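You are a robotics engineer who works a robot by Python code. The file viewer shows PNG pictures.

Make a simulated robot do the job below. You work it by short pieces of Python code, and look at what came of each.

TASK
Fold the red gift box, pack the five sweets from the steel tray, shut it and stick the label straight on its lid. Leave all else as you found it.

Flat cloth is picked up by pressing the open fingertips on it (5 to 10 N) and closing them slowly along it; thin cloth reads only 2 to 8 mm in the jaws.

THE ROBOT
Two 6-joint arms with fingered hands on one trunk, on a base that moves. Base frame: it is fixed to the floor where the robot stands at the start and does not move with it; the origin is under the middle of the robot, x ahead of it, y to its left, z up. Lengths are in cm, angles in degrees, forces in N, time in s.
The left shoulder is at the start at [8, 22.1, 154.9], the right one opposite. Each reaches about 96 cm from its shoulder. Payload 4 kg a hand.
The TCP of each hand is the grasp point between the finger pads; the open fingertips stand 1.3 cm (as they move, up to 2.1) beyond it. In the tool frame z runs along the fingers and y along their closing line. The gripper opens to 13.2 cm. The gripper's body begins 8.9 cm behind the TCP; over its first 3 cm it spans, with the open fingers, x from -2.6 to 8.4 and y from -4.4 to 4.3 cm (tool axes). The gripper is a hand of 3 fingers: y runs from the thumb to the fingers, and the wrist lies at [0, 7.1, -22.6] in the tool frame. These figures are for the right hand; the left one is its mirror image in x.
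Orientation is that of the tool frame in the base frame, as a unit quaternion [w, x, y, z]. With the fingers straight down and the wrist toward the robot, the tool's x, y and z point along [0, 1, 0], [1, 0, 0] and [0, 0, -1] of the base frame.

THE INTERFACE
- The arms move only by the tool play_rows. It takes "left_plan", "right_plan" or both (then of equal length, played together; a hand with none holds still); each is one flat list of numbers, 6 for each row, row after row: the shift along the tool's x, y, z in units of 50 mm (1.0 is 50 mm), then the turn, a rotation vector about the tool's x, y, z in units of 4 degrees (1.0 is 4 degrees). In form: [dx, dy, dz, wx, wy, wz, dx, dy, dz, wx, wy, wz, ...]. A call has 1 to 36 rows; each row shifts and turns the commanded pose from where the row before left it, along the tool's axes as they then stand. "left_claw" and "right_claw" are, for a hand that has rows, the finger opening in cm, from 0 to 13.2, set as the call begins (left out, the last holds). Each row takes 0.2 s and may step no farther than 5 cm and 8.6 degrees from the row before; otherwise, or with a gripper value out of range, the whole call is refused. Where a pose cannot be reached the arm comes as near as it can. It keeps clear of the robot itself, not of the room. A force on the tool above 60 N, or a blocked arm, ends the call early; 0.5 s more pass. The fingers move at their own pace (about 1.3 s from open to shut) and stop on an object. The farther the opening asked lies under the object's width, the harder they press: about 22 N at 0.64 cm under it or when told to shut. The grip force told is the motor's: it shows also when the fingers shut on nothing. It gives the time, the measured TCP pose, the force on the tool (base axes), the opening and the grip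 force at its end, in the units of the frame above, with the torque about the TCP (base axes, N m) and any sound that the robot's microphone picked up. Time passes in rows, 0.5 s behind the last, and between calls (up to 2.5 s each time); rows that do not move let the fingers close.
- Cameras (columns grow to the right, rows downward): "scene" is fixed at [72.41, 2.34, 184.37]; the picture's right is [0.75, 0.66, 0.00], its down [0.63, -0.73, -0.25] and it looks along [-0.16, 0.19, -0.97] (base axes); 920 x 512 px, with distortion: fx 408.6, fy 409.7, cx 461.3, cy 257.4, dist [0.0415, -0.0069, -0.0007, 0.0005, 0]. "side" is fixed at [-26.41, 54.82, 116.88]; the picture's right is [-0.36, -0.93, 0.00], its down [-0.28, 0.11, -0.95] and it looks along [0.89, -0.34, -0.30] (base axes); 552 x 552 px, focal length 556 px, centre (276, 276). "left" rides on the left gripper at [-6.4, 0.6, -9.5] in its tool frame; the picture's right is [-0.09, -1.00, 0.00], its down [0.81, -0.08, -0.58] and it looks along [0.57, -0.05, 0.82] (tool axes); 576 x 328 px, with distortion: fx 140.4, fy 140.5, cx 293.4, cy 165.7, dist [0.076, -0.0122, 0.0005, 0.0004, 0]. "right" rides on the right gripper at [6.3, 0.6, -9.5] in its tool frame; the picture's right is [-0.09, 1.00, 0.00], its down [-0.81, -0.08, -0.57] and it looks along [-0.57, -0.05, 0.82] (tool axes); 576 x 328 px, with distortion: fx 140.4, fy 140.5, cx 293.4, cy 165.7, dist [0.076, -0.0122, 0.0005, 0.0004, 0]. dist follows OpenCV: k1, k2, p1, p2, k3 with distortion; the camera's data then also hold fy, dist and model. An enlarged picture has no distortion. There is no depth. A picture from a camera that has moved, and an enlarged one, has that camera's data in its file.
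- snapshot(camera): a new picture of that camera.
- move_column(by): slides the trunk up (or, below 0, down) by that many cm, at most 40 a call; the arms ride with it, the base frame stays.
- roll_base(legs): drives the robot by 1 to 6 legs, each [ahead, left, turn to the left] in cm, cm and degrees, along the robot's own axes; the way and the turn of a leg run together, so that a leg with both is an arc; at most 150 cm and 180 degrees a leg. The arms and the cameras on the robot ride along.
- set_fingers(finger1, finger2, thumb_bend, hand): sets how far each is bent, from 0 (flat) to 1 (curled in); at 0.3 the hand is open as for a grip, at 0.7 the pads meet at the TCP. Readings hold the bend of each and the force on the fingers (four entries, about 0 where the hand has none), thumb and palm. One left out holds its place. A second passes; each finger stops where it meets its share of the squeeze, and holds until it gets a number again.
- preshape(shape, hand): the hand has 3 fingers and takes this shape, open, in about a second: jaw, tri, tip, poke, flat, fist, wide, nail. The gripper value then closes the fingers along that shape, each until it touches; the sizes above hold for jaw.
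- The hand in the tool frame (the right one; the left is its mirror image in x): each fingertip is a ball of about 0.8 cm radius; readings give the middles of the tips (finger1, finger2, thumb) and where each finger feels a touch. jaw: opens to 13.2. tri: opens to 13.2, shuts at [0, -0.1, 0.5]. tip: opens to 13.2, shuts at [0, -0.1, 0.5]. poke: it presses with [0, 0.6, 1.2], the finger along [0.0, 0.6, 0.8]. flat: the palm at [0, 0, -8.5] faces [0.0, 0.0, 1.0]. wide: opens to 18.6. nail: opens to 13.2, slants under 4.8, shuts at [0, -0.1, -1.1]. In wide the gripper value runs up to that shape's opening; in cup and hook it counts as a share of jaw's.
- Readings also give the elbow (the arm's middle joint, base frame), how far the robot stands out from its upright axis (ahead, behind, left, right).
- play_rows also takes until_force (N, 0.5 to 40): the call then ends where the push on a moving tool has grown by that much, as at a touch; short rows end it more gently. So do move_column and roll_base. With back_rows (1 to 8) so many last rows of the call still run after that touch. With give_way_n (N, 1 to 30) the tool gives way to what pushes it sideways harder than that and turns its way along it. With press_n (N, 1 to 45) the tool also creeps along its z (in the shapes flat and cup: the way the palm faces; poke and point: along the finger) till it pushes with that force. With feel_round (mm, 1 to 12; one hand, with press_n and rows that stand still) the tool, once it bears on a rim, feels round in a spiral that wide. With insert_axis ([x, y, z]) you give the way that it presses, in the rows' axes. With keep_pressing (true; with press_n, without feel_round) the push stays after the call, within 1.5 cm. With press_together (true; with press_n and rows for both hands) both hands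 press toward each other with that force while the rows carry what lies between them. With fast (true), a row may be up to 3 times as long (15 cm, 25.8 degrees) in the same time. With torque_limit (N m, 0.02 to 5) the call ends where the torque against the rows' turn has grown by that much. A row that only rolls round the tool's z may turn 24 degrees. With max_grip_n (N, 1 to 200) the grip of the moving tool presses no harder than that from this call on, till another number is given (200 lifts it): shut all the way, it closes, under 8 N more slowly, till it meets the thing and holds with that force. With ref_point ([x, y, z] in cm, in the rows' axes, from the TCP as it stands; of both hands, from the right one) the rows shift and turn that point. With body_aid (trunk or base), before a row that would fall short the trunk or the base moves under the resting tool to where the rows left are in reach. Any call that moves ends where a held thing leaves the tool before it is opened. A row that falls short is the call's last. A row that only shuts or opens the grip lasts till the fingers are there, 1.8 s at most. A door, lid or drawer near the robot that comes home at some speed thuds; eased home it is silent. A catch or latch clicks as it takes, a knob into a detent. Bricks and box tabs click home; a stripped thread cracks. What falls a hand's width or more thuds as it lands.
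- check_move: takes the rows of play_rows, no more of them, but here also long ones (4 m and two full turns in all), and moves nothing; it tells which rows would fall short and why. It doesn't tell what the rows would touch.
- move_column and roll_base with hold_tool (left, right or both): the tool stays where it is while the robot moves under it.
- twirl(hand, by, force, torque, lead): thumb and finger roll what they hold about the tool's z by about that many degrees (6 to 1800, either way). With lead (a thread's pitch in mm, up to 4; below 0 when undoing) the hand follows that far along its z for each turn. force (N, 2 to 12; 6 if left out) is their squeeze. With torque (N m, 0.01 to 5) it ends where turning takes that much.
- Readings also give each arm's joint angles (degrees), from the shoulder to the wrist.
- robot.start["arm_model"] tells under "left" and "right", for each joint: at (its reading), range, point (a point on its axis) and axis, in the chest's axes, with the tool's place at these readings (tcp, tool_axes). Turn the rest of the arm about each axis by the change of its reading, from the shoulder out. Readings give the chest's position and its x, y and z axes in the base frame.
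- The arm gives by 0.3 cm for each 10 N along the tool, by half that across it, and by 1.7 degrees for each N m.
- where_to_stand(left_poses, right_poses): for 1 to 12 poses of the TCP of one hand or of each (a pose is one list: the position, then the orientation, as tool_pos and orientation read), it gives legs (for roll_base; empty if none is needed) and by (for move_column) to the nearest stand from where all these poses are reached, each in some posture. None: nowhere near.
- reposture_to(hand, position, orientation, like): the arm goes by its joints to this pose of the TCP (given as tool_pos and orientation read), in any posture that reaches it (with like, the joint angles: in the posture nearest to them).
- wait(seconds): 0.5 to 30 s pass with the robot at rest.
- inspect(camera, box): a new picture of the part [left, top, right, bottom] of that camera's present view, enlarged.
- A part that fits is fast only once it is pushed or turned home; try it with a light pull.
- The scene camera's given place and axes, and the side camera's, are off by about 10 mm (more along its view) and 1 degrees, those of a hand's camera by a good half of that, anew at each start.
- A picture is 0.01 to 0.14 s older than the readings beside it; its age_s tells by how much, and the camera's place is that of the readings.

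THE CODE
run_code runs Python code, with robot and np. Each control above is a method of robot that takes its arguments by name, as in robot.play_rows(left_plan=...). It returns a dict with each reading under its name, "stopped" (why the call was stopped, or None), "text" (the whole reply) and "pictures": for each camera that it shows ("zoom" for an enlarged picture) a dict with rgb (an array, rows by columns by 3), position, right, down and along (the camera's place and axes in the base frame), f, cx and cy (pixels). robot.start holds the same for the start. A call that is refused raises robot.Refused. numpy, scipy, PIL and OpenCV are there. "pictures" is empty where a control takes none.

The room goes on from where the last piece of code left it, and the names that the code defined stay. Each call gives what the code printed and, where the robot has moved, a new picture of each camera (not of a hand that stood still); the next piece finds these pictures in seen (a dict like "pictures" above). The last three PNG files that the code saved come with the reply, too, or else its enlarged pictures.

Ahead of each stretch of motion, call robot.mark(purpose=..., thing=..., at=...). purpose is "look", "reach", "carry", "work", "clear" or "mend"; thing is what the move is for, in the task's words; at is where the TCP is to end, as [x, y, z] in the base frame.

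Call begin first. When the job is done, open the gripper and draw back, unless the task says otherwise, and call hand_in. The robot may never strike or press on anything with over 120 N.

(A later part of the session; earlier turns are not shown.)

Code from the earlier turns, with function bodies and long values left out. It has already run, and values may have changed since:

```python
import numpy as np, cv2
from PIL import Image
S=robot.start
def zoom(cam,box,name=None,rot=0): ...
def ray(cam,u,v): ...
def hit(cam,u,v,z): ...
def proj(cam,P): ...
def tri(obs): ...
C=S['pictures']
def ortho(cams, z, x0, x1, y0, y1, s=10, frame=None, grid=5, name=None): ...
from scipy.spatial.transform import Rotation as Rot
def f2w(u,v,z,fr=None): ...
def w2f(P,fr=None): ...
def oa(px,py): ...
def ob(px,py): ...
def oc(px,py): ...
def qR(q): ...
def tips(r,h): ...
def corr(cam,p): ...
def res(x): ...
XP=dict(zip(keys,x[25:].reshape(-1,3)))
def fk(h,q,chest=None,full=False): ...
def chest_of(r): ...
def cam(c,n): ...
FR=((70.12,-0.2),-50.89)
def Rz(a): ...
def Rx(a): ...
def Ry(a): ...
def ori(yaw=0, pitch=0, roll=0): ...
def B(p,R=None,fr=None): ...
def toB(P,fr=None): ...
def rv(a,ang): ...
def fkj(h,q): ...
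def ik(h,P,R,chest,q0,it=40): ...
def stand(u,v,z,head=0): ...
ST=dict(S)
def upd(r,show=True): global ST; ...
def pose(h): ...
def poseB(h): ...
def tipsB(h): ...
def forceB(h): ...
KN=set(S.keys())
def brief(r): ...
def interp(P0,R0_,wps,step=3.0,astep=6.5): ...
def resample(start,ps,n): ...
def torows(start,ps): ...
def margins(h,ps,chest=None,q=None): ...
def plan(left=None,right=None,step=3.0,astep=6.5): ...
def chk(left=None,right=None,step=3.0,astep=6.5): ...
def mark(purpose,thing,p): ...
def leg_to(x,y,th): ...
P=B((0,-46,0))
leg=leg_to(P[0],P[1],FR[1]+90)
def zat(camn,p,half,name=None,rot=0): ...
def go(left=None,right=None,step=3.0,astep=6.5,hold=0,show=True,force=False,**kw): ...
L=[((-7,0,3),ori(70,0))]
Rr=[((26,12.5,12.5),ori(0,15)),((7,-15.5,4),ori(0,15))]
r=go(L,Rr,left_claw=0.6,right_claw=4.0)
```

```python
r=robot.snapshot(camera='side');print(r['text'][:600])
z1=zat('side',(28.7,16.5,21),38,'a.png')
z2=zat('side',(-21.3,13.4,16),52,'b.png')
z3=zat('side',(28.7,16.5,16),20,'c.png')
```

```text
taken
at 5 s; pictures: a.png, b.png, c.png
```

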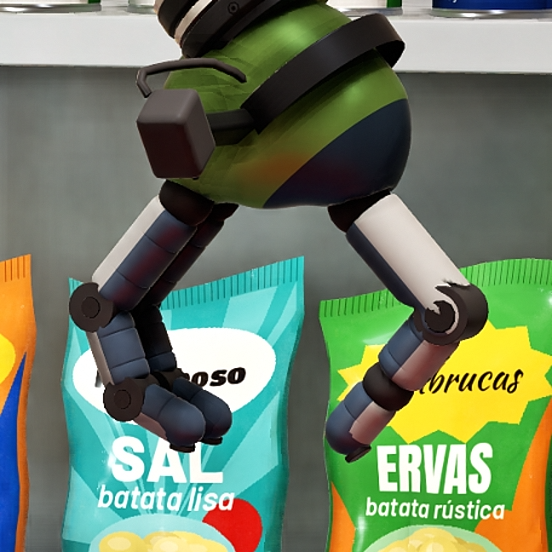

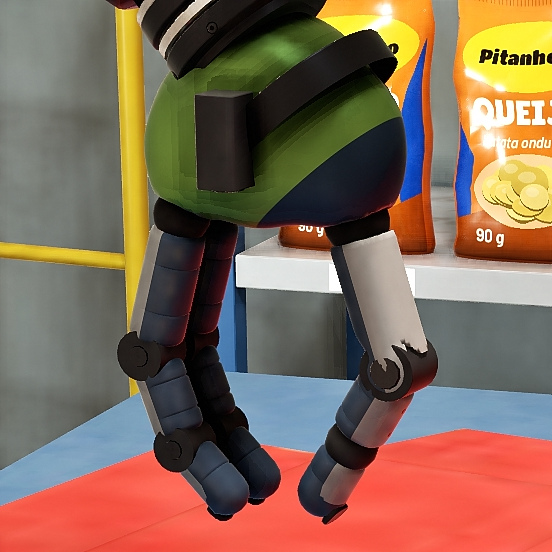

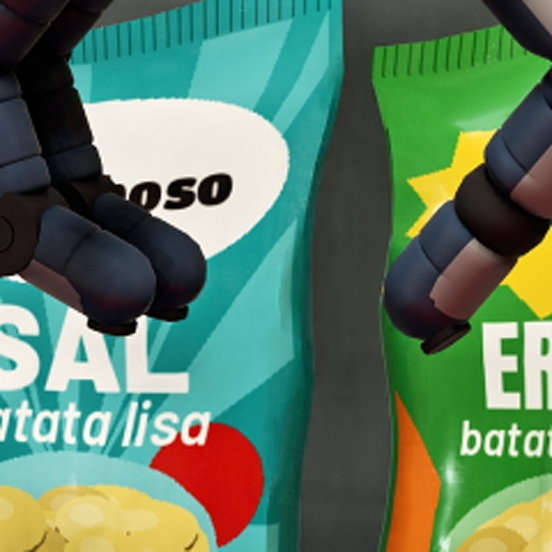

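```python
L=[((-8,1.5,2.8),ori(75,0))]
Rr=[((28,16.5,13.2),ori(0,7)),((26.5,15,11.5),ori(0,14)),((23,10,10),ori(0,20)),((4,-15.0,2.5),ori(0,15))]
ps=plan(L,Rr,3.0,8)
for h,p in ps.items(): print(h,margins(h,p))
mark('reach','red gift box: front wall',(4,-15,2.5))
r=go(L,Rr,astep=8,left_claw=0.3,right_claw=4.0)
print(ST['right_fingertips'],ST['left_fingertips'],ST['right_bend'])
print(tipsB('right'),tipsB('left'))
z1=zat('side',(4,-16,3),45,'a.png')
```

```text
left {'margin': np.float64(4.2), 'at': 2, 'n': 16, 'err': np.float64(0.0), 'dq': np.float64(5.0), 'q': array([-10,   9,   0,  69,  40, -84,  78])}
right {'margin': np.float64(1.2), 'at': 0, 'n': 16, 'err': np.float64(0.0), 'dq': np.float64(14.7), 'q': array([ -37,  -10,    0,   91,   15, -101,   37])}
t 9.9 stopped: None
  left tcp [-7.87  1.18  2.96] F [-0.09  0.2  -0.2 ] open 0.27 grip 0.0 ff [0.0, 0.0, 0.1, 0.1, 0.0, 0.0] q [-10   8   0  70  40 -84  78]
  right tcp [  4.01 -15.13   2.71] F [0.09 1.22 0.4 ] open 4.07 grip 0.0 ff [0.0, 0.0, 0.0, 0.1, 0.0, 0.1] q [ -37  -11    0   92   15 -101   38]
    left joints allow a turn about the tool's z of : [270.0, -80.0]
    right joints allow a turn about the tool's z of : [110.0, -220.0]
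[[1.29, 2.79, -1.11], [-1.22, 2.78, -1.15], [-0.05, -2.85, -1.23]] [[-1.17, 0.92, 0.61], [1.22, 0.9, 0.61], [-0.01, -1.2, 0.48]] [0.62, 0.62, 0.48]
[[  2.72 -12.73   4.52]
 [  5.23 -12.75   4.55]
 [  4.06 -18.21   3.15]] [[-8.45  2.55  2.35]
 [-9.05  0.23  2.35]
 [-6.71  0.88  2.48]]
at 10 s; pictures: scene, right, left, side, a.png
```

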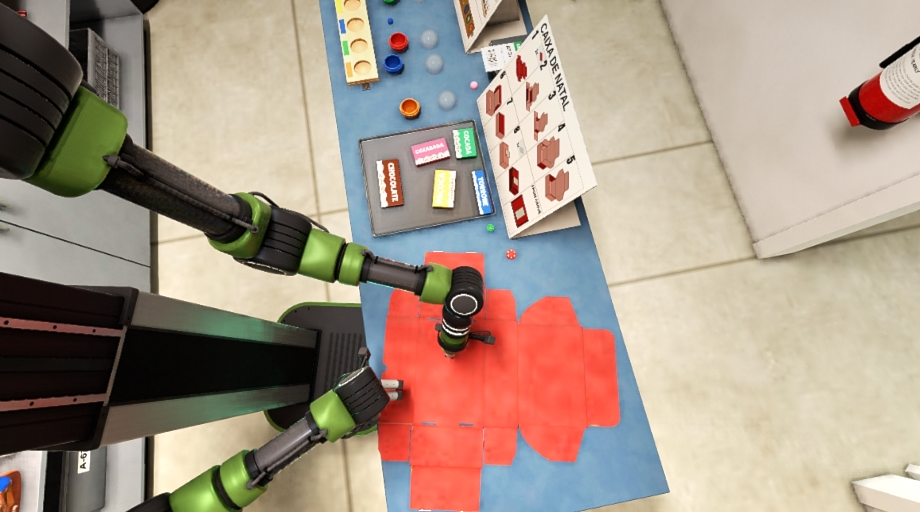

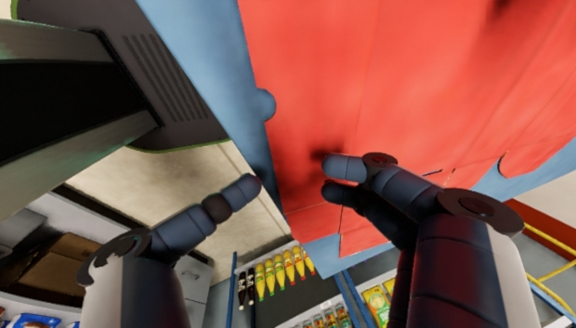

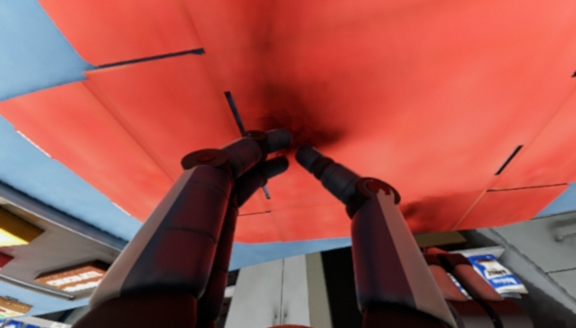

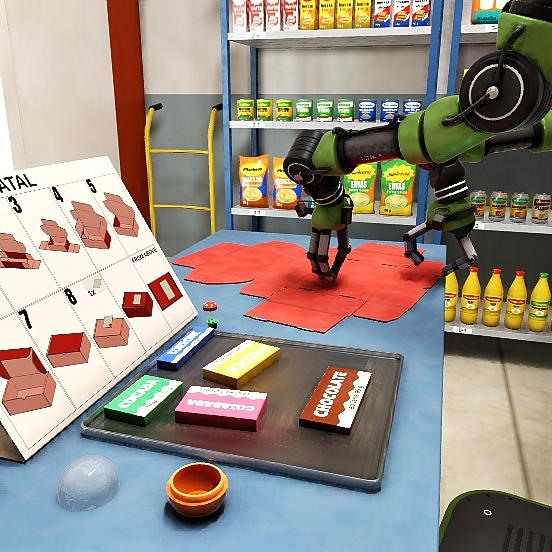

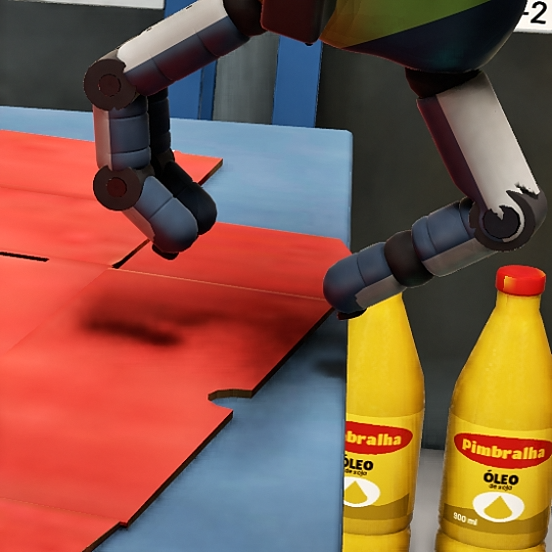

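```python
def rel(h,d,R=None):
    p,Rb=poseB(h);return (p+np.array(d,float),Rb if R is None else R)
mark('work','red gift box: hold the base down',(-8,1.3,1.5))
r=go(left=[rel('left',(0,0,-0.9))],hold=5,press_n=10,keep_pressing=True)
print(tipsB('left'))
mark('reach','red gift box: front wall',(4,-14.4,0.4))
r=go(right=[rel('right',(0,0.65,-1.3))+(1.0,),rel('right',(0,0.65,-3.0))+(0.2,)],until_force=2.5)
print(tipsB('right'))
z1=zat('side',(4,-16,1.5),30,'a.png')
```

```text
t 11.3 stopped: None
  left tcp [-7.99  1.34  1.62] F [ 0.   -3.48 10.1 ] open 0.4 grip 0.0 ff [1.2, 1.2, 0.1, 0.0, 7.7, 0.1] q [-10   9   0  66  40 -82  77]
  right tcp [  4.02 -15.19   2.73] F [-1.08 -0.54 -0.5 ] open 4.07 grip 0.0 ff [0.0, 0.1, 0.0, 0.0, 0.0, 0.0] q [ -37  -11    0   92   15 -101   37]
    left_mean force : [-2.5, -0.43, 8.76]
    left_still pressing with : 10
    left_touch : [[-1.14, 0.72, 1.43], [1.2, 0.78, 1.36], [0.1, -1.07, 1.43]]
    right_mean force : [0.06, -0.01, -0.41]
    left joints allow a turn about the tool's z of : [270.0, -80.0]
[[-8.66  2.77  1.14]
 [-9.21  0.52  1.11]
 [-6.97  1.1   1.22]]
t 14.0 stopped: stopped in row 10 (right hand): the force on the tool changed by as much as was asked; the commanded pose now lies on the row's line, as far along as the tool got
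  left tcp [-8.02  1.35  1.67] F [-0.35 -2.81 10.9 ] open 0.18 grip 0.2 ff [0.0, 1.7, 0.0, 0.0, 8.6, 0.0] q [-10   9   0  66  41 -82  77]
  right tcp [  3.87 -14.59   0.55] F [ 0.83 -1.19  2.3 ] open 3.99 grip 0.0 ff [0.0, 0.1, 0.0, 0.0, 2.3, 0.1] q [-36  -9   0  87  15 -98  36]
    left_still pressing with : 10
    left_touch : [None, [1.17, 0.79, 1.52], [0.11, -1.07, 1.57]]
    right_touch : [None, None, [0.02, -2.78, -0.07]]
    right joints allow a turn about the tool's z of : [110.0, -210.0]
    stopped in row 10 (right hand) : the force on the tool changed by as much as was asked; the commanded pose now lies on the row's line, as far along as the tool got
[[  2.58 -12.19   2.35]
 [  5.09 -12.21   2.39]
 [  3.92 -17.67   0.99]]
at 14 s; pictures: scene, right, left, side, a.png
```

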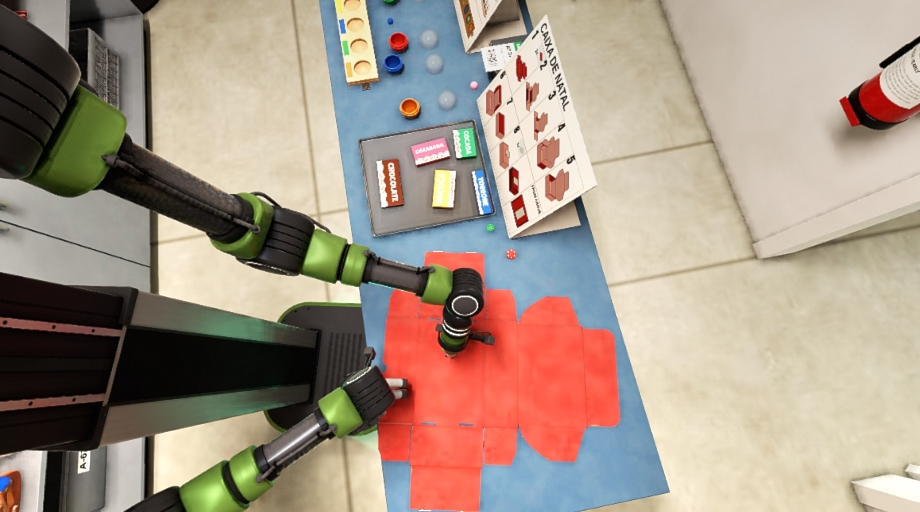

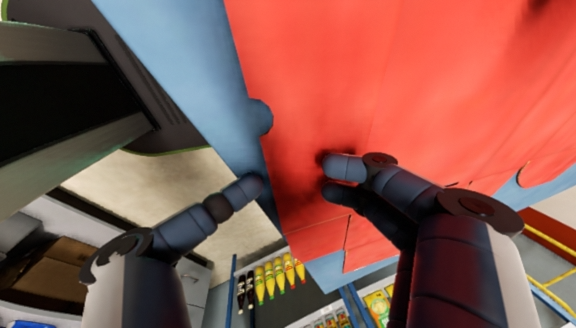

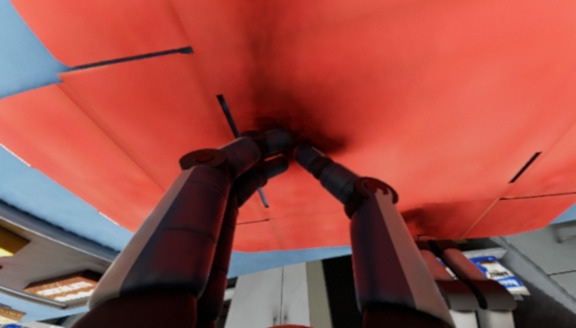

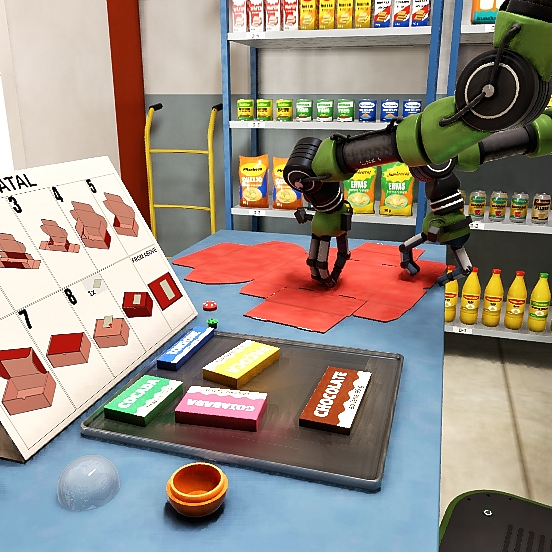

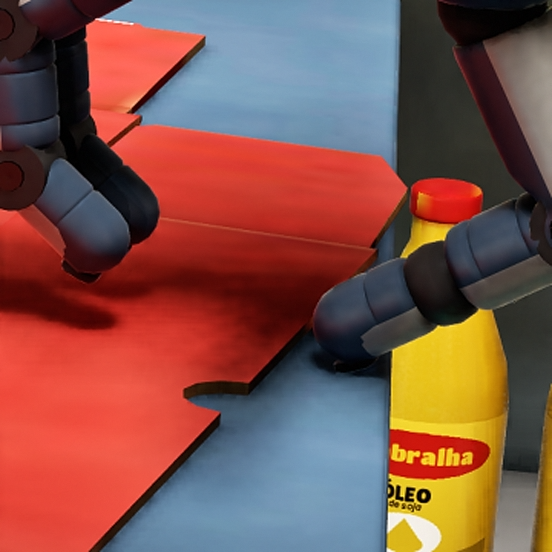

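```python
ZT=82.0
def touchB(r,h):
    P,R=pose(h);return [None if t is None else toB(P+R@np.array(t)) for t in r.get(h+'_touch',[])]
mark('work','red gift box: front wall',(4,-13,0.6))
r=go(right=[rel('right',(0,1.8,-0.03))+(0.15,)],until_force=4)
print(tipsB('right'),touchB(r,'right'))
z1=zat('side',(4,-16,1.5),20,'a.png')
```

```text
t 16.8 stopped: stopped in row 11 (right hand): the force on the tool changed by as much as was asked; the commanded pose now lies on the row's line, as far along as the tool got
  left tcp [-8.02  1.37  1.74] F [-1.57 -0.66  9.1 ] open 0.34 grip 0.1 ff [0.6, 1.1, 0.0, 0.0, 7.5, 0.0] q [-10   9   0  66  41 -82  76]
  right tcp [  3.88 -13.52   0.59] F [-0.42 -2.11  2.2 ] open 4.06 grip 0.0 ff [0.1, 0.0, 0.1, 0.0, 3.0, 0.0] q [-35  -7   0  85  14 -98  35]
    left_still pressing with : 10
    left_touch : [[-0.93, 0.85, 1.4], [1.36, 0.79, 1.46], [0.08, -1.07, 1.4]]
    right_touch : [None, None, [0.0, -2.69, -0.4]]
    right joints allow a turn about the tool's z of : [120.0, -210.0]
    stopped in row 11 (right hand) : the force on the tool changed by as much as was asked; the commanded pose now lies on the row's line, as far along as the tool got
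[[  2.6  -11.11   2.38]
 [  5.11 -11.13   2.41]
 [  3.93 -16.59   1.05]] [None, None, array([  3.88, -16.22,   0.29])]
at 17 s; pictures: scene, right, side, a.png
```

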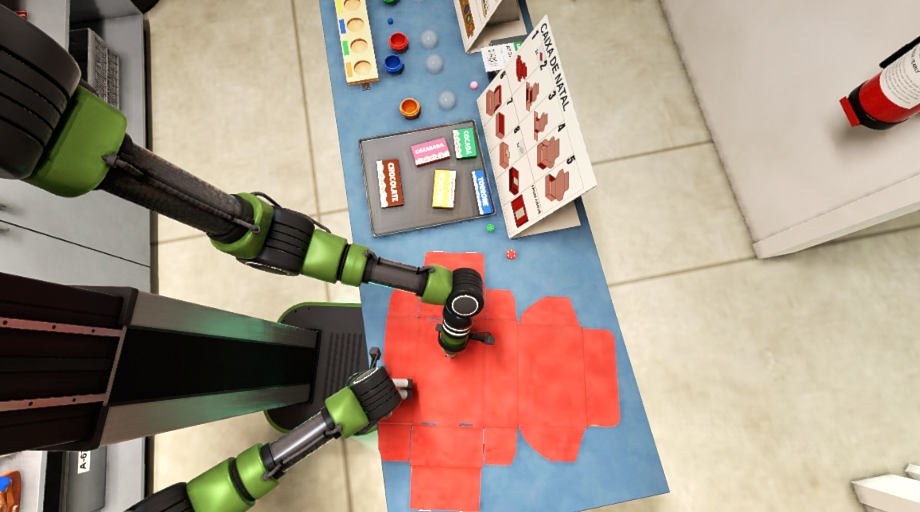

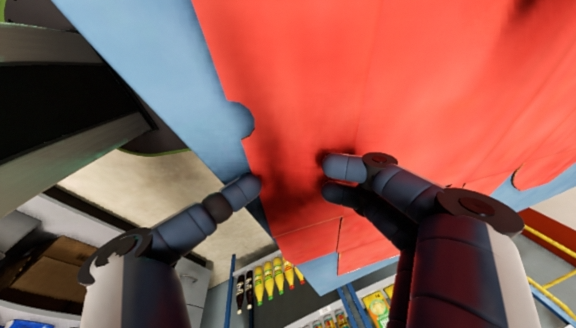

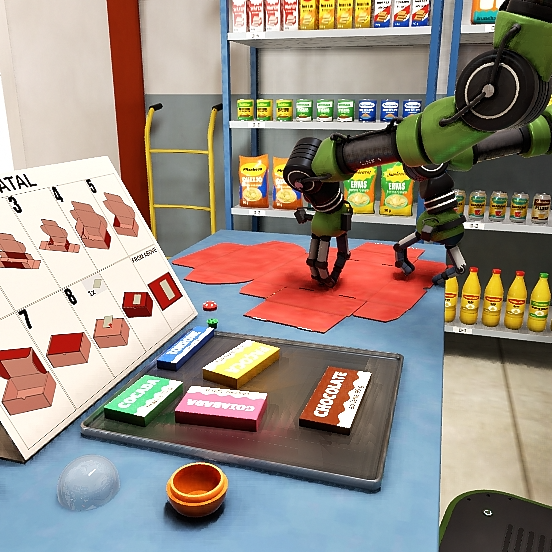

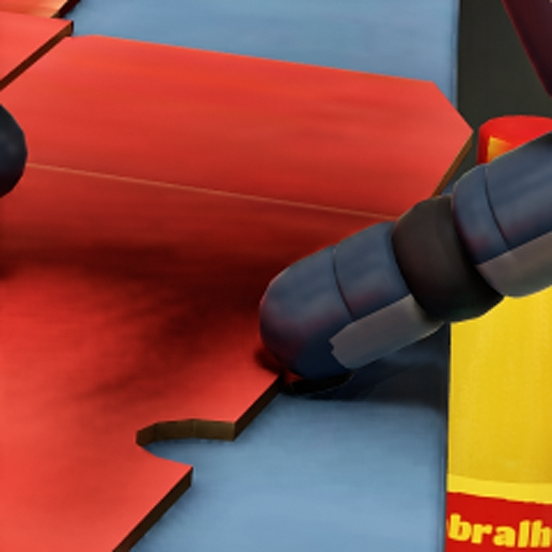

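```python
p0,Rb=poseB('right')
def arcF(th,pre): 
    Rr_=8.1-pre;return (p0+np.array([0,8.1-Rr_*np.cos(np.radians(th)),Rr_*np.sin(np.radians(th))]),Rb)
W=[arcF(0.5,0.08),arcF(1,0.16),arcF(2,0.2)]+[arcF(t,0.2) for t in(4,6,9,12,16,20,25)]
r=go(right=W)
print(tipsB('right'),touchB(r,'right'))
z1=zat('side',(4,-14,3),35,'a.png')
```

```text
t 19.2 stopped: None
  left tcp [-8.02  1.39  1.77] F [-1.14 -1.4   9.1 ] open 0.25 grip 0.0 ff [0.0, 0.3, 0.0, 0.0, 9.0, 0.1] q [-10   9   0  67  41 -82  77]
  right tcp [  3.91 -12.51   3.86] F [-0.37  0.17 -0.6 ] open 4.05 grip 0.0 ff [0.1, 0.1, 0.0, 0.0, 0.1, 0.0] q [ -34   -8    0   91   14 -104   35]
    left_still pressing with : 10
    left_touch : [None, [1.51, 0.76, 1.47], [0.05, -1.04, 1.53]]
    right joints allow a turn about the tool's z of : [120.0, -210.0]
[[  2.63 -10.1    5.66]
 [  5.14 -10.13   5.69]
 [  3.96 -15.58   4.31]] []
at 19 s; pictures: scene, right, side, a.png
```

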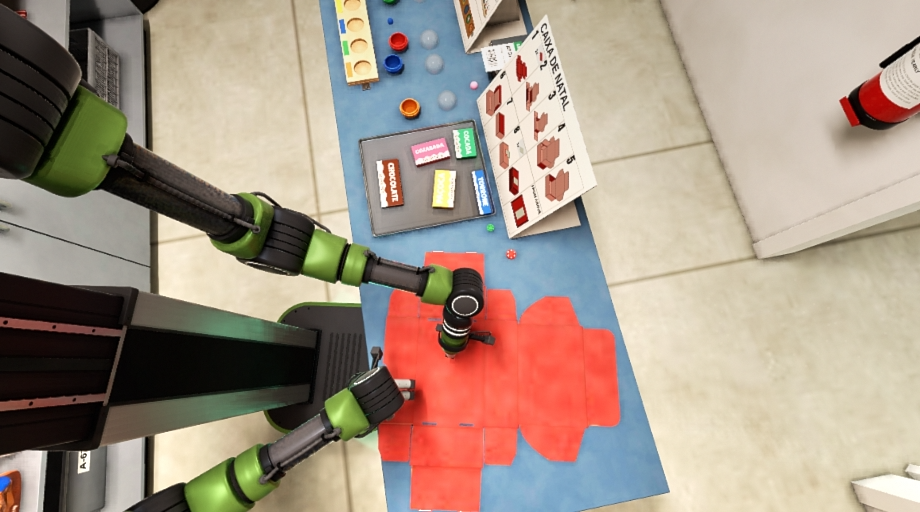

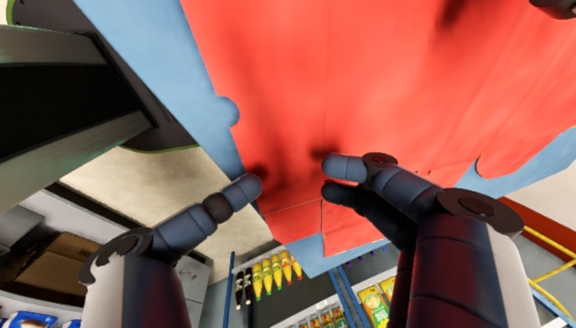

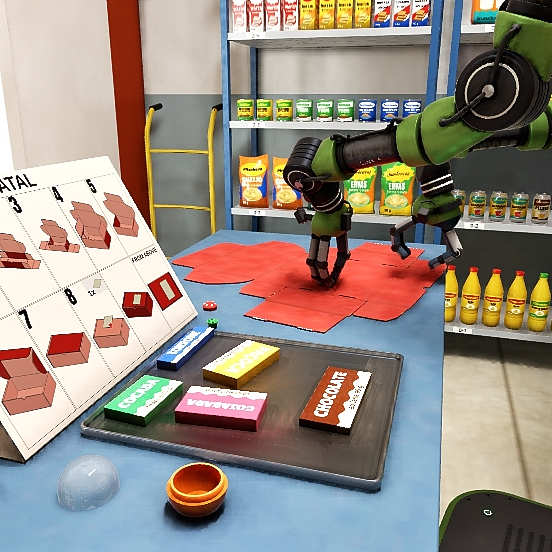

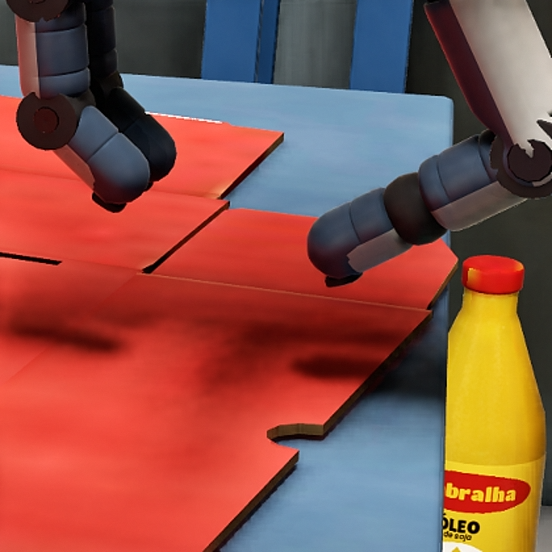

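```python
def at_pt(pt_tool,target,Rb): return (np.array(target,float)-Rb@np.array(pt_tool,float),Rb)
TH=np.array([-0.03,-2.85,-1.23])
Rb=ori(0,28)
mark('mend','red gift box: front wall',at_pt(TH,(3.8,-17.4,1.0),Rb)[0])
r=go(right=[at_pt(TH,(3.8,-17.2,2.6),ori(0,24)),at_pt(TH,(3.8,-17.5,1.6),Rb),at_pt(TH,(3.8,-17.5,0.6),Rb)+(0.12,)],until_force=2.5)
print(tipsB('right'),touchB(r,'right'))
z1=zat('side',(4,-17,1.5),20,'a.png')
r=go(right=[rel('right',(0,1.6,-0.02))+(0.12,)],until_force=5)
print(tipsB('right'),touchB(r,'right'))
z1=zat('side',(4,-16,1.5),20,'b.png')
```

```text
t 22.7 stopped: stopped in row 12 (right hand): the force on the tool changed by as much as was asked; the commanded pose now lies on the row's line, as far along as the tool got
  left tcp [-7.95  1.44  1.5 ] F [-1.21  0.73  4.9 ] open 0.43 grip 7.1 ff [2.9, 3.2, 0.1, 0.0, 0.0, 0.1] q [-10   9   0  66  40 -82  76]
  right tcp [  3.74 -14.29   1.24] F [-0.12 -0.94  1.3 ] open 4.03 grip 0.0 ff [0.1, 0.1, 0.0, 0.1, 1.2, 0.0] q [-43 -15   0  92   8 -86  42]
    left_still pressing with : 10
    left_touch : [[-0.85, 0.18, 1.01], [1.13, 0.29, 1.05], None]
    right_touch : [None, None, [-0.13, -2.79, -0.1]]
    right joints allow a turn about the tool's z of : [100.0, -230.0]
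    stopped in row 12 (right hand) : the force on the tool changed by as much as was asked; the commanded pose now lies on the row's line, as far along as the tool got
[[  2.45 -12.35   3.53]
 [  4.96 -12.37   3.56]
 [  3.79 -17.39   0.99]] [None, None, array([  3.87, -16.81,   0.02])]
t 25.4 stopped: stopped in row 11 (right hand): the force on the tool changed by as much as was asked; the commanded pose now lies on the row's line, as far along as the tool got
  left tcp [-7.95  1.36  1.59] F [ 0.12 -0.49  9.8 ] open 0.23 grip 0.7 ff [2.7, 2.4, 0.0, 0.1, 5.8, 0.0] q [-10   9   0  66  40 -82  76]
  right tcp [  3.72 -13.67   1.35] F [ 1.19 -1.23  0.3 ] open 3.95 grip 0.0 ff [0.0, 0.0, 0.0, 0.0, 2.1, 0.0] q [-42 -14   0  92   8 -87  41]
    left_still pressing with : 10
    left_touch : [[-0.98, 0.28, 1.25], [1.3, 0.33, 1.24], [0.22, -0.59, 1.2]]
    right_touch : [None, None, [-0.06, -2.69, -0.27]]
    right joints allow a turn about the tool's z of : [100.0, -230.0]
    stopped in row 11 (right hand) : the force on the tool changed by as much as was asked; the commanded pose now lies on the row's line, as far along as the tool got
[[  2.43 -11.71   3.63]
 [  4.94 -11.74   3.66]
 [  3.73 -16.67   0.98]] [None, None, array([  3.78, -16.18,   0.34])]
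at 25 s; pictures: scene, right, side, a.png, b.png
```

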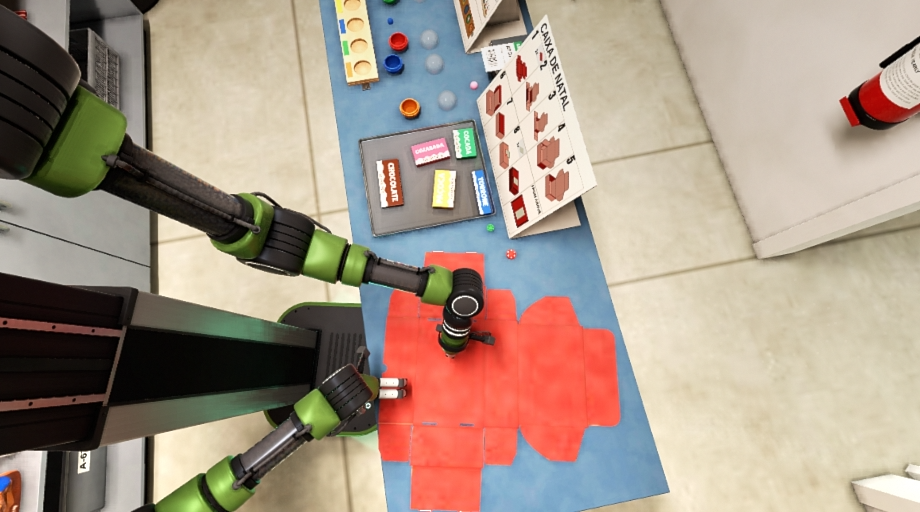

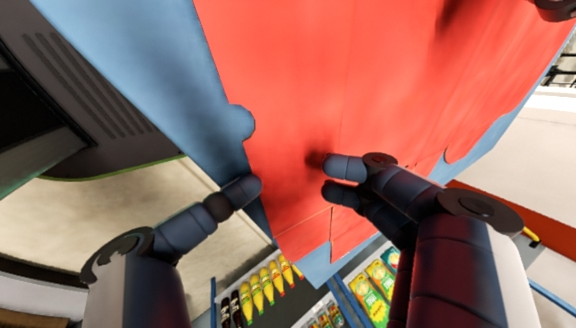

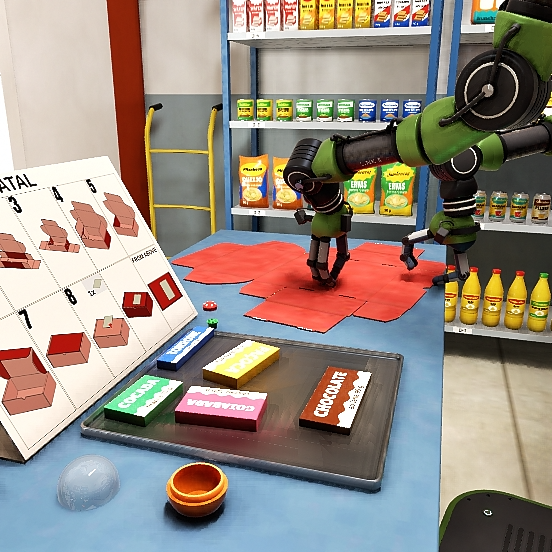

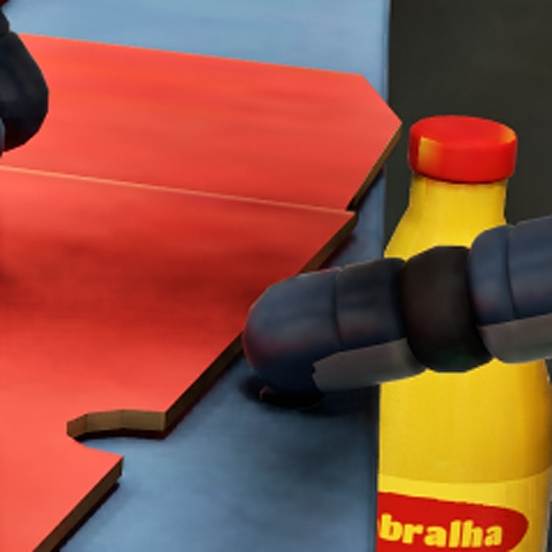

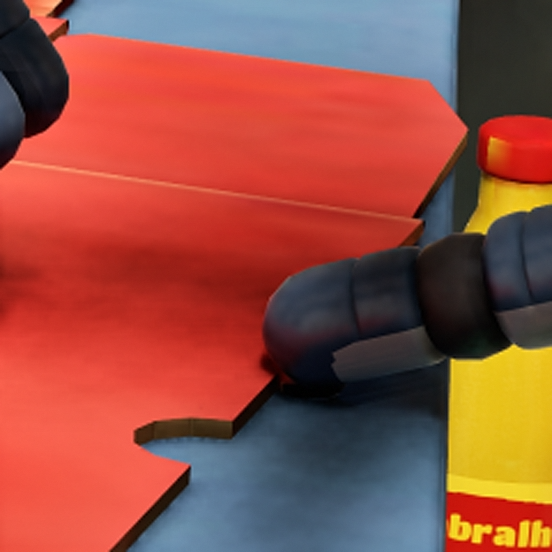

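```python
p0,Rb=poseB('right')
W=[arcF(0,0.1),arcF(0,0.2),arcF(0.5,0.25),arcF(1,0.25),arcF(2,0.25),arcF(3.5,0.25),arcF(5,0.25),arcF(7,0.25)]
mark('work','red gift box: front wall',W[-1][0])
r=go(right=W,hold=2)
print(tipsB('right'),touchB(r,'right'))
z1=zat('side',(4,-16,1.5),20,'b.png')
```

```text
t 27.7 stopped: None
  left tcp [-7.94  1.41  1.6 ] F [ 0.18 -1.05 10.5 ] open 0.24 grip 0.4 ff [2.6, 2.3, 0.0, 0.1, 6.0, 0.0] q [-10   9   0  66  41 -82  76]
  right tcp [  3.78 -13.24   2.27] F [-0.18  0.41  0.2 ] open 3.96 grip 0.0 ff [0.0, 0.1, 0.0, 0.1, 0.1, 0.0] q [-42 -14   0  93   8 -88  41]
    left_mean force : [-0.99, -0.46, 10.57]
    left_still pressing with : 10
    left_touch : [[-1.03, 0.38, 1.23], [1.31, 0.31, 1.18], [0.19, -0.62, 1.23]]
    right_mean force : [0.09, -0.2, 0.0]
    right joints allow a turn about the tool's z of : [100.0, -230.0]
[[  2.49 -11.29   4.56]
 [  5.   -11.32   4.58]
 [  3.75 -16.22   2.01]] []
at 28 s; pictures: scene, right, side, b.png
```

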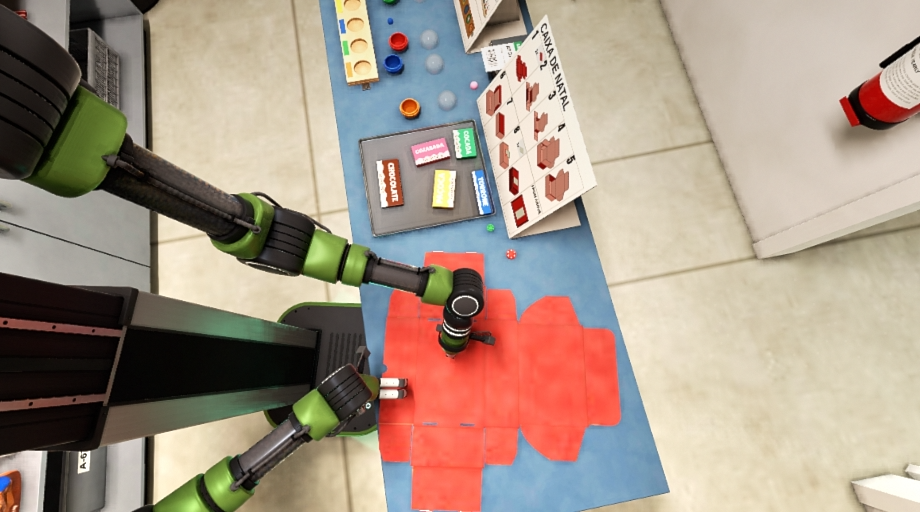

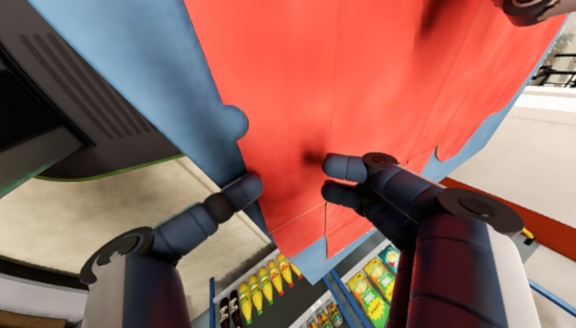

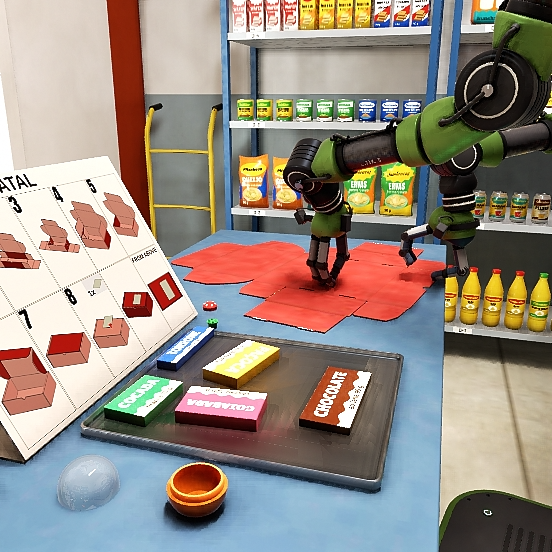

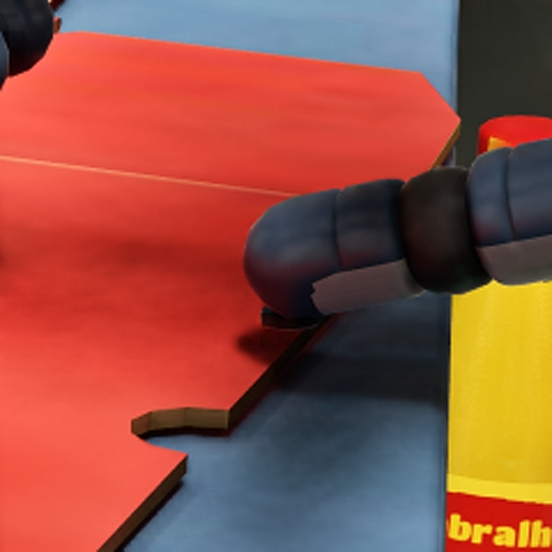

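```python
SC=cam(C['scene'],'scene');SD=cam(C['side'],'side')
# table front edge from the first scene picture
im=C['scene']['rgb'].astype(float);E=[]
for row in list(range(150,185,5))+list(range(332,410,6))+list(range(470,510,6)):
    s=im[row,325:395];b=s[:,2]-s[:,0];i=np.where(b>25)[0]
    if len(i) and i[0]>0:
        i=i[0];f=(12-b[i-1])/(b[i]-b[i-1]);E.append(hit(SC,325+i-1+f,row,ZT)[:2])
E=np.array(E);m=E.mean(0);d=np.linalg.svd(E-m)[2][0];d*=np.sign(d[0]);nrm=np.array([-d[1],d[0]])
print(np.degrees(np.arctan2(d[1],d[0])),m@nrm,((E-m)@nrm).std(),np.array(FR[0])@nrm,np.array(FR[0])@d,XP['tabF'][:2]@nrm)
TA,TN,TE=d,nrm,m@nrm
# ---- box model
def box_panels(a):
    g=lambda k:a.get(k,0)
    out={}
    def T(R,p): M=np.eye(4);M[:3,:3]=R;M[:3,3]=p;return M
    def add(n,M,poly): out[n]=(M,np.array(poly,float))
    I=T(np.eye(3),[0,0,0.125]);add('base',I,[(-12.6,-8.25),(12.6,-8.25),(12.6,8.25),(-12.6,8.25)])
    for n,s in(('F',-1),('B',1)):
        M=I@T(Rx(s*g(n)),[0,s*8.25,0]);add(n,M,[(-12.35,0),(12.35,0),(12.35,s*8.1),(-12.35,s*8.1)])
        for e,t in(('L',-1),('R',1)):
            add(n+e,M@T(Ry(-t*g(n+e)),[t*12.35,0,0]),[(0,s*.3),(t*7.75,s*.3),(t*7.75,s*6.3),(t*5.2,s*7.55),(0,s*7.9)])
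    M=out['B'][0]@T(Rx(g('lid')),[0,8.1,0]);add('lid',M,[(-11.6,0),(11.6,0),(11.6,16.05),(-11.6,16.05)])
    add('tuck',M@T(Rx(g('tuck')),[0,16.05,0]),[(-11.1,0),(11.1,0),(11.1,6),(10.6,7.1),(9.4,7.6),(-9.4,7.6),(-10.6,7.1),(-11.1,6)])
    for e,t in(('L',-1),('R',1)):
        add('d'+e,M@T(Ry(-t*g('d'+e)),[t*11.6,0,0]),[(0,.3),(t*1.6,.7),(t*3.4,1.9),(t*5.3,4.1),(t*7.2,7),(t*7.2,12.85),(0,15.45)])
        O=I@T(Ry(-t*g(e)),[t*12.6,0,0]);add(e,O,[(0,-8.35),(t*8.25,-8.35),(t*8.25,8.35),(0,8.35)])
        sp=O@T(Ry(-t*g('i'+e)/2),[t*8.25,0,0]);add('s'+e,sp,[(0,-7.9),(t*.6,-7.9),(t*.6,7.9),(0,7.9)])
        add('i'+e,sp@T(Ry(-t*g('i'+e)/2),[t*.6,0,0]),[(0,-7.9),(t*8.05,-7.6),(t*8.05,7.6),(0,7.9)])
    return out
def pworld(M,poly): return (M[:3,:3]@np.c_[poly,np.zeros(len(poly))].T).T+M[:3,3]
def overlay(c,a,name,fr=None,only=None,pre=None):
    im=c['rgb'].copy()
    for n,(M,poly) in box_panels(a).items():
        if only and n not in only: continue
        if pre is not None: M=pre@M
        p=proj(c,[B(x,fr=fr) for x in pworld(M,poly)])
        cv2.polylines(im,[np.round(p*8).astype(np.int32)],True,(0,255,255),1,cv2.LINE_AA,3)
    Image.fromarray(im).save(name)
# ---- hand model (spheres)
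def two(b,t,l1,l2,s):
    d=t-b;L=min(np.linalg.norm(d),l1+l2-1e-3);e=d/np.linalg.norm(d);x=(l1*l1-l2*l2+L*L)/(2*L);hh=np.sqrt(max(0,l1*l1-x*x))
    n=np.array([e[1],-e[0]]);n*=np.sign(n[0])*s;return b+e*x+n*hh
def hand_sph(h,op,shape='jaw',tp=None):
    zt=-1.15 if shape=='nail' and op<4.9 else 0.5
    tp=np.array([[1.2,op/2+.8,zt],[-1.2,op/2+.8,zt],[0,-op/2-.85,zt-.08]]) if tp is None else np.array(tp)
    Sx=[];N=[]
    def seg(a,b,ra,rb,n):
        k=max(2,int(np.linalg.norm(np.array(a)-b)/0.7)+1)
        for t in np.linspace(0,1,k): Sx.append(np.r_[np.array(a)*(1-t)+np.array(b)*t,ra*(1-t)+rb*t]);N.append(n)
    for i in(0,1):
        b=np.array([2.9,-9.25]);k=two(b,tp[i,1:],4.7,5.65 if zt>0 else 5.45,1);x=tp[i,0]
        mid=k+(tp[i,1:]-k)*0.62+np.array([0.45 if op<8 else 0.1,0.25 if op<8 else 0])
        seg([x,*b],[x,*k],1.0,1.1,'fprox');seg([x,*k],[x,*mid],1.0,0.95,'fmid');seg([x,*mid],tp[i],0.9,0.8,'ftip')
    b=np.array([-3.2,-9.3]);k=two(b,tp[2,1:],5.2,5.8,-1)
    seg([0,*b],[0,*k],1.2,1.25,'tprox');seg([0,*k],tp[2],1.05,0.8,'ttip')
    seg([0,-2.2,-11.5],[0,1.8,-11.7],2.9,2.9,'palm');seg([0,-1.5,-13],[0,1.5,-14.5],3.3,3.3,'palm')
    seg([0,2,-16.3],[0,5,-20],3.3,3.8,'wrist');seg([0,7.1,-22.6],[0,7.1,-22.61],6,6,'housing')
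    s=1 if h=='right' else -1
    seg([s*3,0.6,-11.5],[s*6.5,0.6,-10.7],0.9,0.9,'cam');seg([s*6.9,0.6,-10.4],[s*6.9,0.6,-10.41],1.6,1.6,'cam')
    return np.array(Sx),np.array(N)
def poly_dist(Pl,poly):
    q=Pl[:,:2];dm=np.full(len(q),1e9);ins=np.ones(len(q),bool);ar=np.sign(np.sum(poly[:,0]*np.roll(poly[:,1],-1)-poly[:,1]*np.roll(poly[:,0],-1)))
    for a,b in zip(poly,np.roll(poly,-1,0)):
        e=b-a;t=np.clip((q-a)@e/(e@e),0,1);dm=np.minimum(dm,np.linalg.norm(q-a-t[:,None]*e,axis=1))
        ins&=ar*(e[0]*(q[:,1]-a[1])-e[1]*(q[:,0]-a[0]))>=0
    dm[ins]=0;return np.hypot(dm,Pl[:,2])
def clear(h,p,R,op,a,shape='jaw',lim=0.6,pre=None,edge=-4.5,tp=None):
    Sx,N=hand_sph(h,op,shape,tp);W=Sx[:,:3]@R.T+np.array(p);o={}
    for n,(M,poly) in box_panels(a).items():
        if pre is not None: M=pre@M
        d=poly_dist((W-M[:3,3])@M[:3,:3],poly)-Sx[:,3]-0.125;i=np.argmin(d)
        if d[i]<lim: o[n]=(str(N[i]),round(float(d[i]),1))
    d=np.hypot(np.maximum(W[:,2],0),np.maximum(edge-W[:,1],0))-Sx[:,3];i=np.argmin(d)
    if d[i]<lim: o['table']=(str(N[i]),round(float(d[i]),1))
    return o
def hh(l,r,ol,orr,sl='jaw',sr='jaw'):
    A,NA=hand_sph('left',ol,sl);Bq,NB=hand_sph('right',orr,sr)
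    a=A[:,:3]@l[1].T+np.array(l[0]);b=Bq[:,:3]@r[1].T+np.array(r[0])
    D=np.linalg.norm(a[:,None]-b[None],axis=2)-A[:,3][:,None]-Bq[:,3][None];i,j=np.unravel_index(D.argmin(),D.shape)
    return round(float(D[i,j]),1),str(NA[i]),str(NB[j])
zz=zat('scene',(0,8,0),150);overlay(zz,{},'a.png')
```

```text
-37.87164834423188 23.932200234113914 0.016565020710995096 42.88841615302447 55.47466232330748 23.985642113067406
at 28 s; pictures: a.png
```

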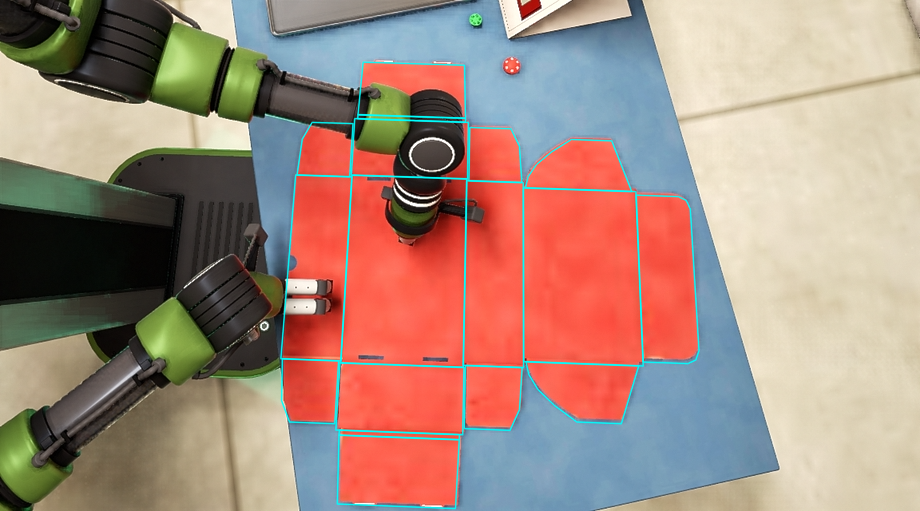

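```python
FR1=FR
FR2=(tuple(55.5*TA+(TE+4.3)*TN),-37.87)
def stand2(u,v,z,head=0): return f2w(u,v,z,FR2),Rz(FR2[1]+90+head)
def onpanel(a,n,x,y,off):
    M=box_panels(a)[n][0];return M[:3,:3]@np.array([x,y,off])+M[:3,3]
THn=np.array([0,-3.15,-1.2])
keyR=[]
for th,ph in((8,15),(40,40),(80,70),(115,100)):
    keyR.append(('lid%d'%th,at_pt(THn,onpanel({'B':th},'lid',14.6,8.0,-0.95),Rx(ph)@ori(90,38))))
for th in(-10,60,120): keyR.append(('F%d'%th,at_pt(THn,onpanel({'F':th},'F',6,-6.3,-0.95),ori(0,28))))
keyL=[('drag0',B((-11,-6.8,1.4),ori(90),FR1)),('drag1',B((-11,-6.8,1.4),ori(90),FR2)),('hold',B((-11,0,1.3),ori(90,0,-35),FR2)),('hold2',B((-11,-.5,1.3),ori(90),FR2))]
for D,z in((46,155),(46,145),(46,138),(50,140),(50,134),(42,145)):
    ch=stand2(0,-D,z);o=[]
    q=[0,30,0,50,0,-70,-90]
    for n,k in keyR:
        if n=='F-10': q=ST['right_joint angles']
        q,e,m=ik('right',*B(*k,fr=FR2),ch,q);o.append((n,int(m) if e<.1 else None,int(q[5])))
    q=ST['left_joint angles']
    for n,k in keyL:
        q,e,m=ik('left',*k,ch,q);o.append((n,int(m) if e<.1 else None,int(q[5])))
    print(D,z,o)
for th,(n,k) in zip((8,40,80,115),keyR): print(n,k[0],clear('right',*k,4.6,{'B':th},'nail'),clear('left',(-11,0,1.3),ori(90,0,-35),11,{'B':th}))
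```

```text
46 155 [('lid8', None, -34), ('lid40', -44, 18), ('lid80', -65, 72), ('lid115', -42, 104), ('F-10', 32, -82), ('F60', 19, -95), ('F120', 17, -97), ('drag0', 33, -76), ('drag1', 39, -75), ('hold', 53, -43), ('hold2', 39, -75)]
46 145 [('lid8', 42, -63), ('lid40', 57, -57), ('lid80', 40, -23), ('lid115', 41, 33), ('F-10', 15, -99), ('F60', 3, -111), ('F120', 0, -114), ('drag0', 20, -94), ('drag1', 26, -88), ('hold', 43, -54), ('hold2', 26, -88)]
46 138 [('lid8', 37, -77), ('lid40', 46, -68), ('lid80', 28, -35), ('lid115', 37, 22), ('F-10', 4, -110), ('F60', -8, -123), ('F120', -10, -125), ('drag0', 11, -103), ('drag1', 17, -97), ('hold', 31, -63), ('hold2', 17, -97)]
50 140 [('lid8', 38, -66), ('lid40', 51, -63), ('lid80', 37, -32), ('lid115', 43, 23), ('F-10', 6, -108), ('F60', -5, -120), ('F120', -7, -122), ('drag0', 16, -98), ('drag1', 19, -95), ('hold', 39, -62), ('hold2', 20, -94)]
50 134 [('lid8', 36, -78), ('lid40', 42, -72), ('lid80', 28, -42), ('lid115', 35, 14), ('F-10', -3, -118), ('F60', -16, -131), ('F120', -17, -132), ('drag0', 9, -105), ('drag1', 12, -102), ('hold', 29, -70), ('hold2', 12, -102)]
42 145 [('lid8', 45, -69), ('lid40', 52, -59), ('lid80', 35, -22), ('lid115', 36, 36), ('F-10', 17, -97), ('F60', 4, -110), ('F120', 1, -113), ('drag0', 18, -96), ('drag1', 27, -87), ('hold', 39, -52), ('hold2', 26, -88)]
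lid8 [11.38 24.07  2.38] {'dR': ('ttip', -1.0)} {'base': ('ttip', -0.1), 'L': ('ftip', -0.8), 'table': ('ftip', -0.6)}
lid40 [11.38 20.56 10.51] {'dR': ('ttip', -1.0)} {'base': ('ttip', -0.1), 'L': ('ftip', -0.8), 'table': ('ftip', -0.6)}
lid80 [11.38 11.05 16.16] {'dR': ('ttip', -1.0)} {'base': ('ttip', -0.1), 'L': ('ftip', -0.8), 'table': ('ftip', -0.6)}
lid115 [11.38  1.33 14.95] {'dR': ('ttip', -1.0)} {'base': ('ttip', -0.1), 'lid': ('cam', 0.3), 'dL': ('cam', 0.3), 'L': ('ftip', -0.8), 'table': ('ftip', -0.6)}
at 28 s; pictures: none, as the robot has not moved
```

```python
FR2=(tuple(55.5*TA+(TE+3.6)*TN),-37.87)
mark('reach','red gift box',(-12,-0.5,1.4))
r=go(left=[rel('left',(0,0,1.2)),((-10,0.5,3.0),ori(83),0.6),((-12,-0.5,2.4),ori(90),0.6)],left_claw=13.2,hold=1,show=False)
r=go(left=[((-12,-0.5,0.9),ori(90),0.15)],until_force=7)
print(tipsB('left'),touchB(r,'left'),ST['left_fingertips'])
```

```text
t 31.9 stopped: stopped in row 7 (left hand): the force on the tool changed by as much as was asked; the commanded pose now lies on the row's line, as far along as the tool got
  left tcp [-11.93  -0.47   1.42] F [ 0.15 -1.41  3.7 ] open 13.2 grip 0.0 ff [1.0, 0.9, 0.0, 0.0, 0.9, 0.0] q [ -5   2   0  75  41 -77  85]
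  right tcp [  3.76 -13.2    2.24] F [ 1.47  0.22 -0.3 ] open 3.97 grip 0.1 ff [0.0, 0.1, 0.0, 0.0, 0.0, 0.0] q [-42 -14   0  93   8 -88  41]
    left_touch : [[-1.13, 7.38, 1.19], [1.17, 7.38, 1.22], [-0.05, -7.64, 1.17]]
    left joints allow a turn about the tool's z of : [280.0, -70.0]
    stopped in row 7 (left hand) : the force on the tool changed by as much as was asked; the commanded pose now lies on the row's line, as far along as the tool got
[[-19.33   0.75   1.01]
 [-19.26  -1.65   0.88]
 [ -4.4   -0.45   1.  ]] [array([-19.31,   0.66,   0.26]), array([-19.31,  -1.64,   0.22]), array([-4.29, -0.41,  0.23])] [[-1.22, 7.4, 0.44], [1.18, 7.33, 0.56], [-0.01, -7.53, 0.4]]
at 32 s; pictures: scene, left, side
```

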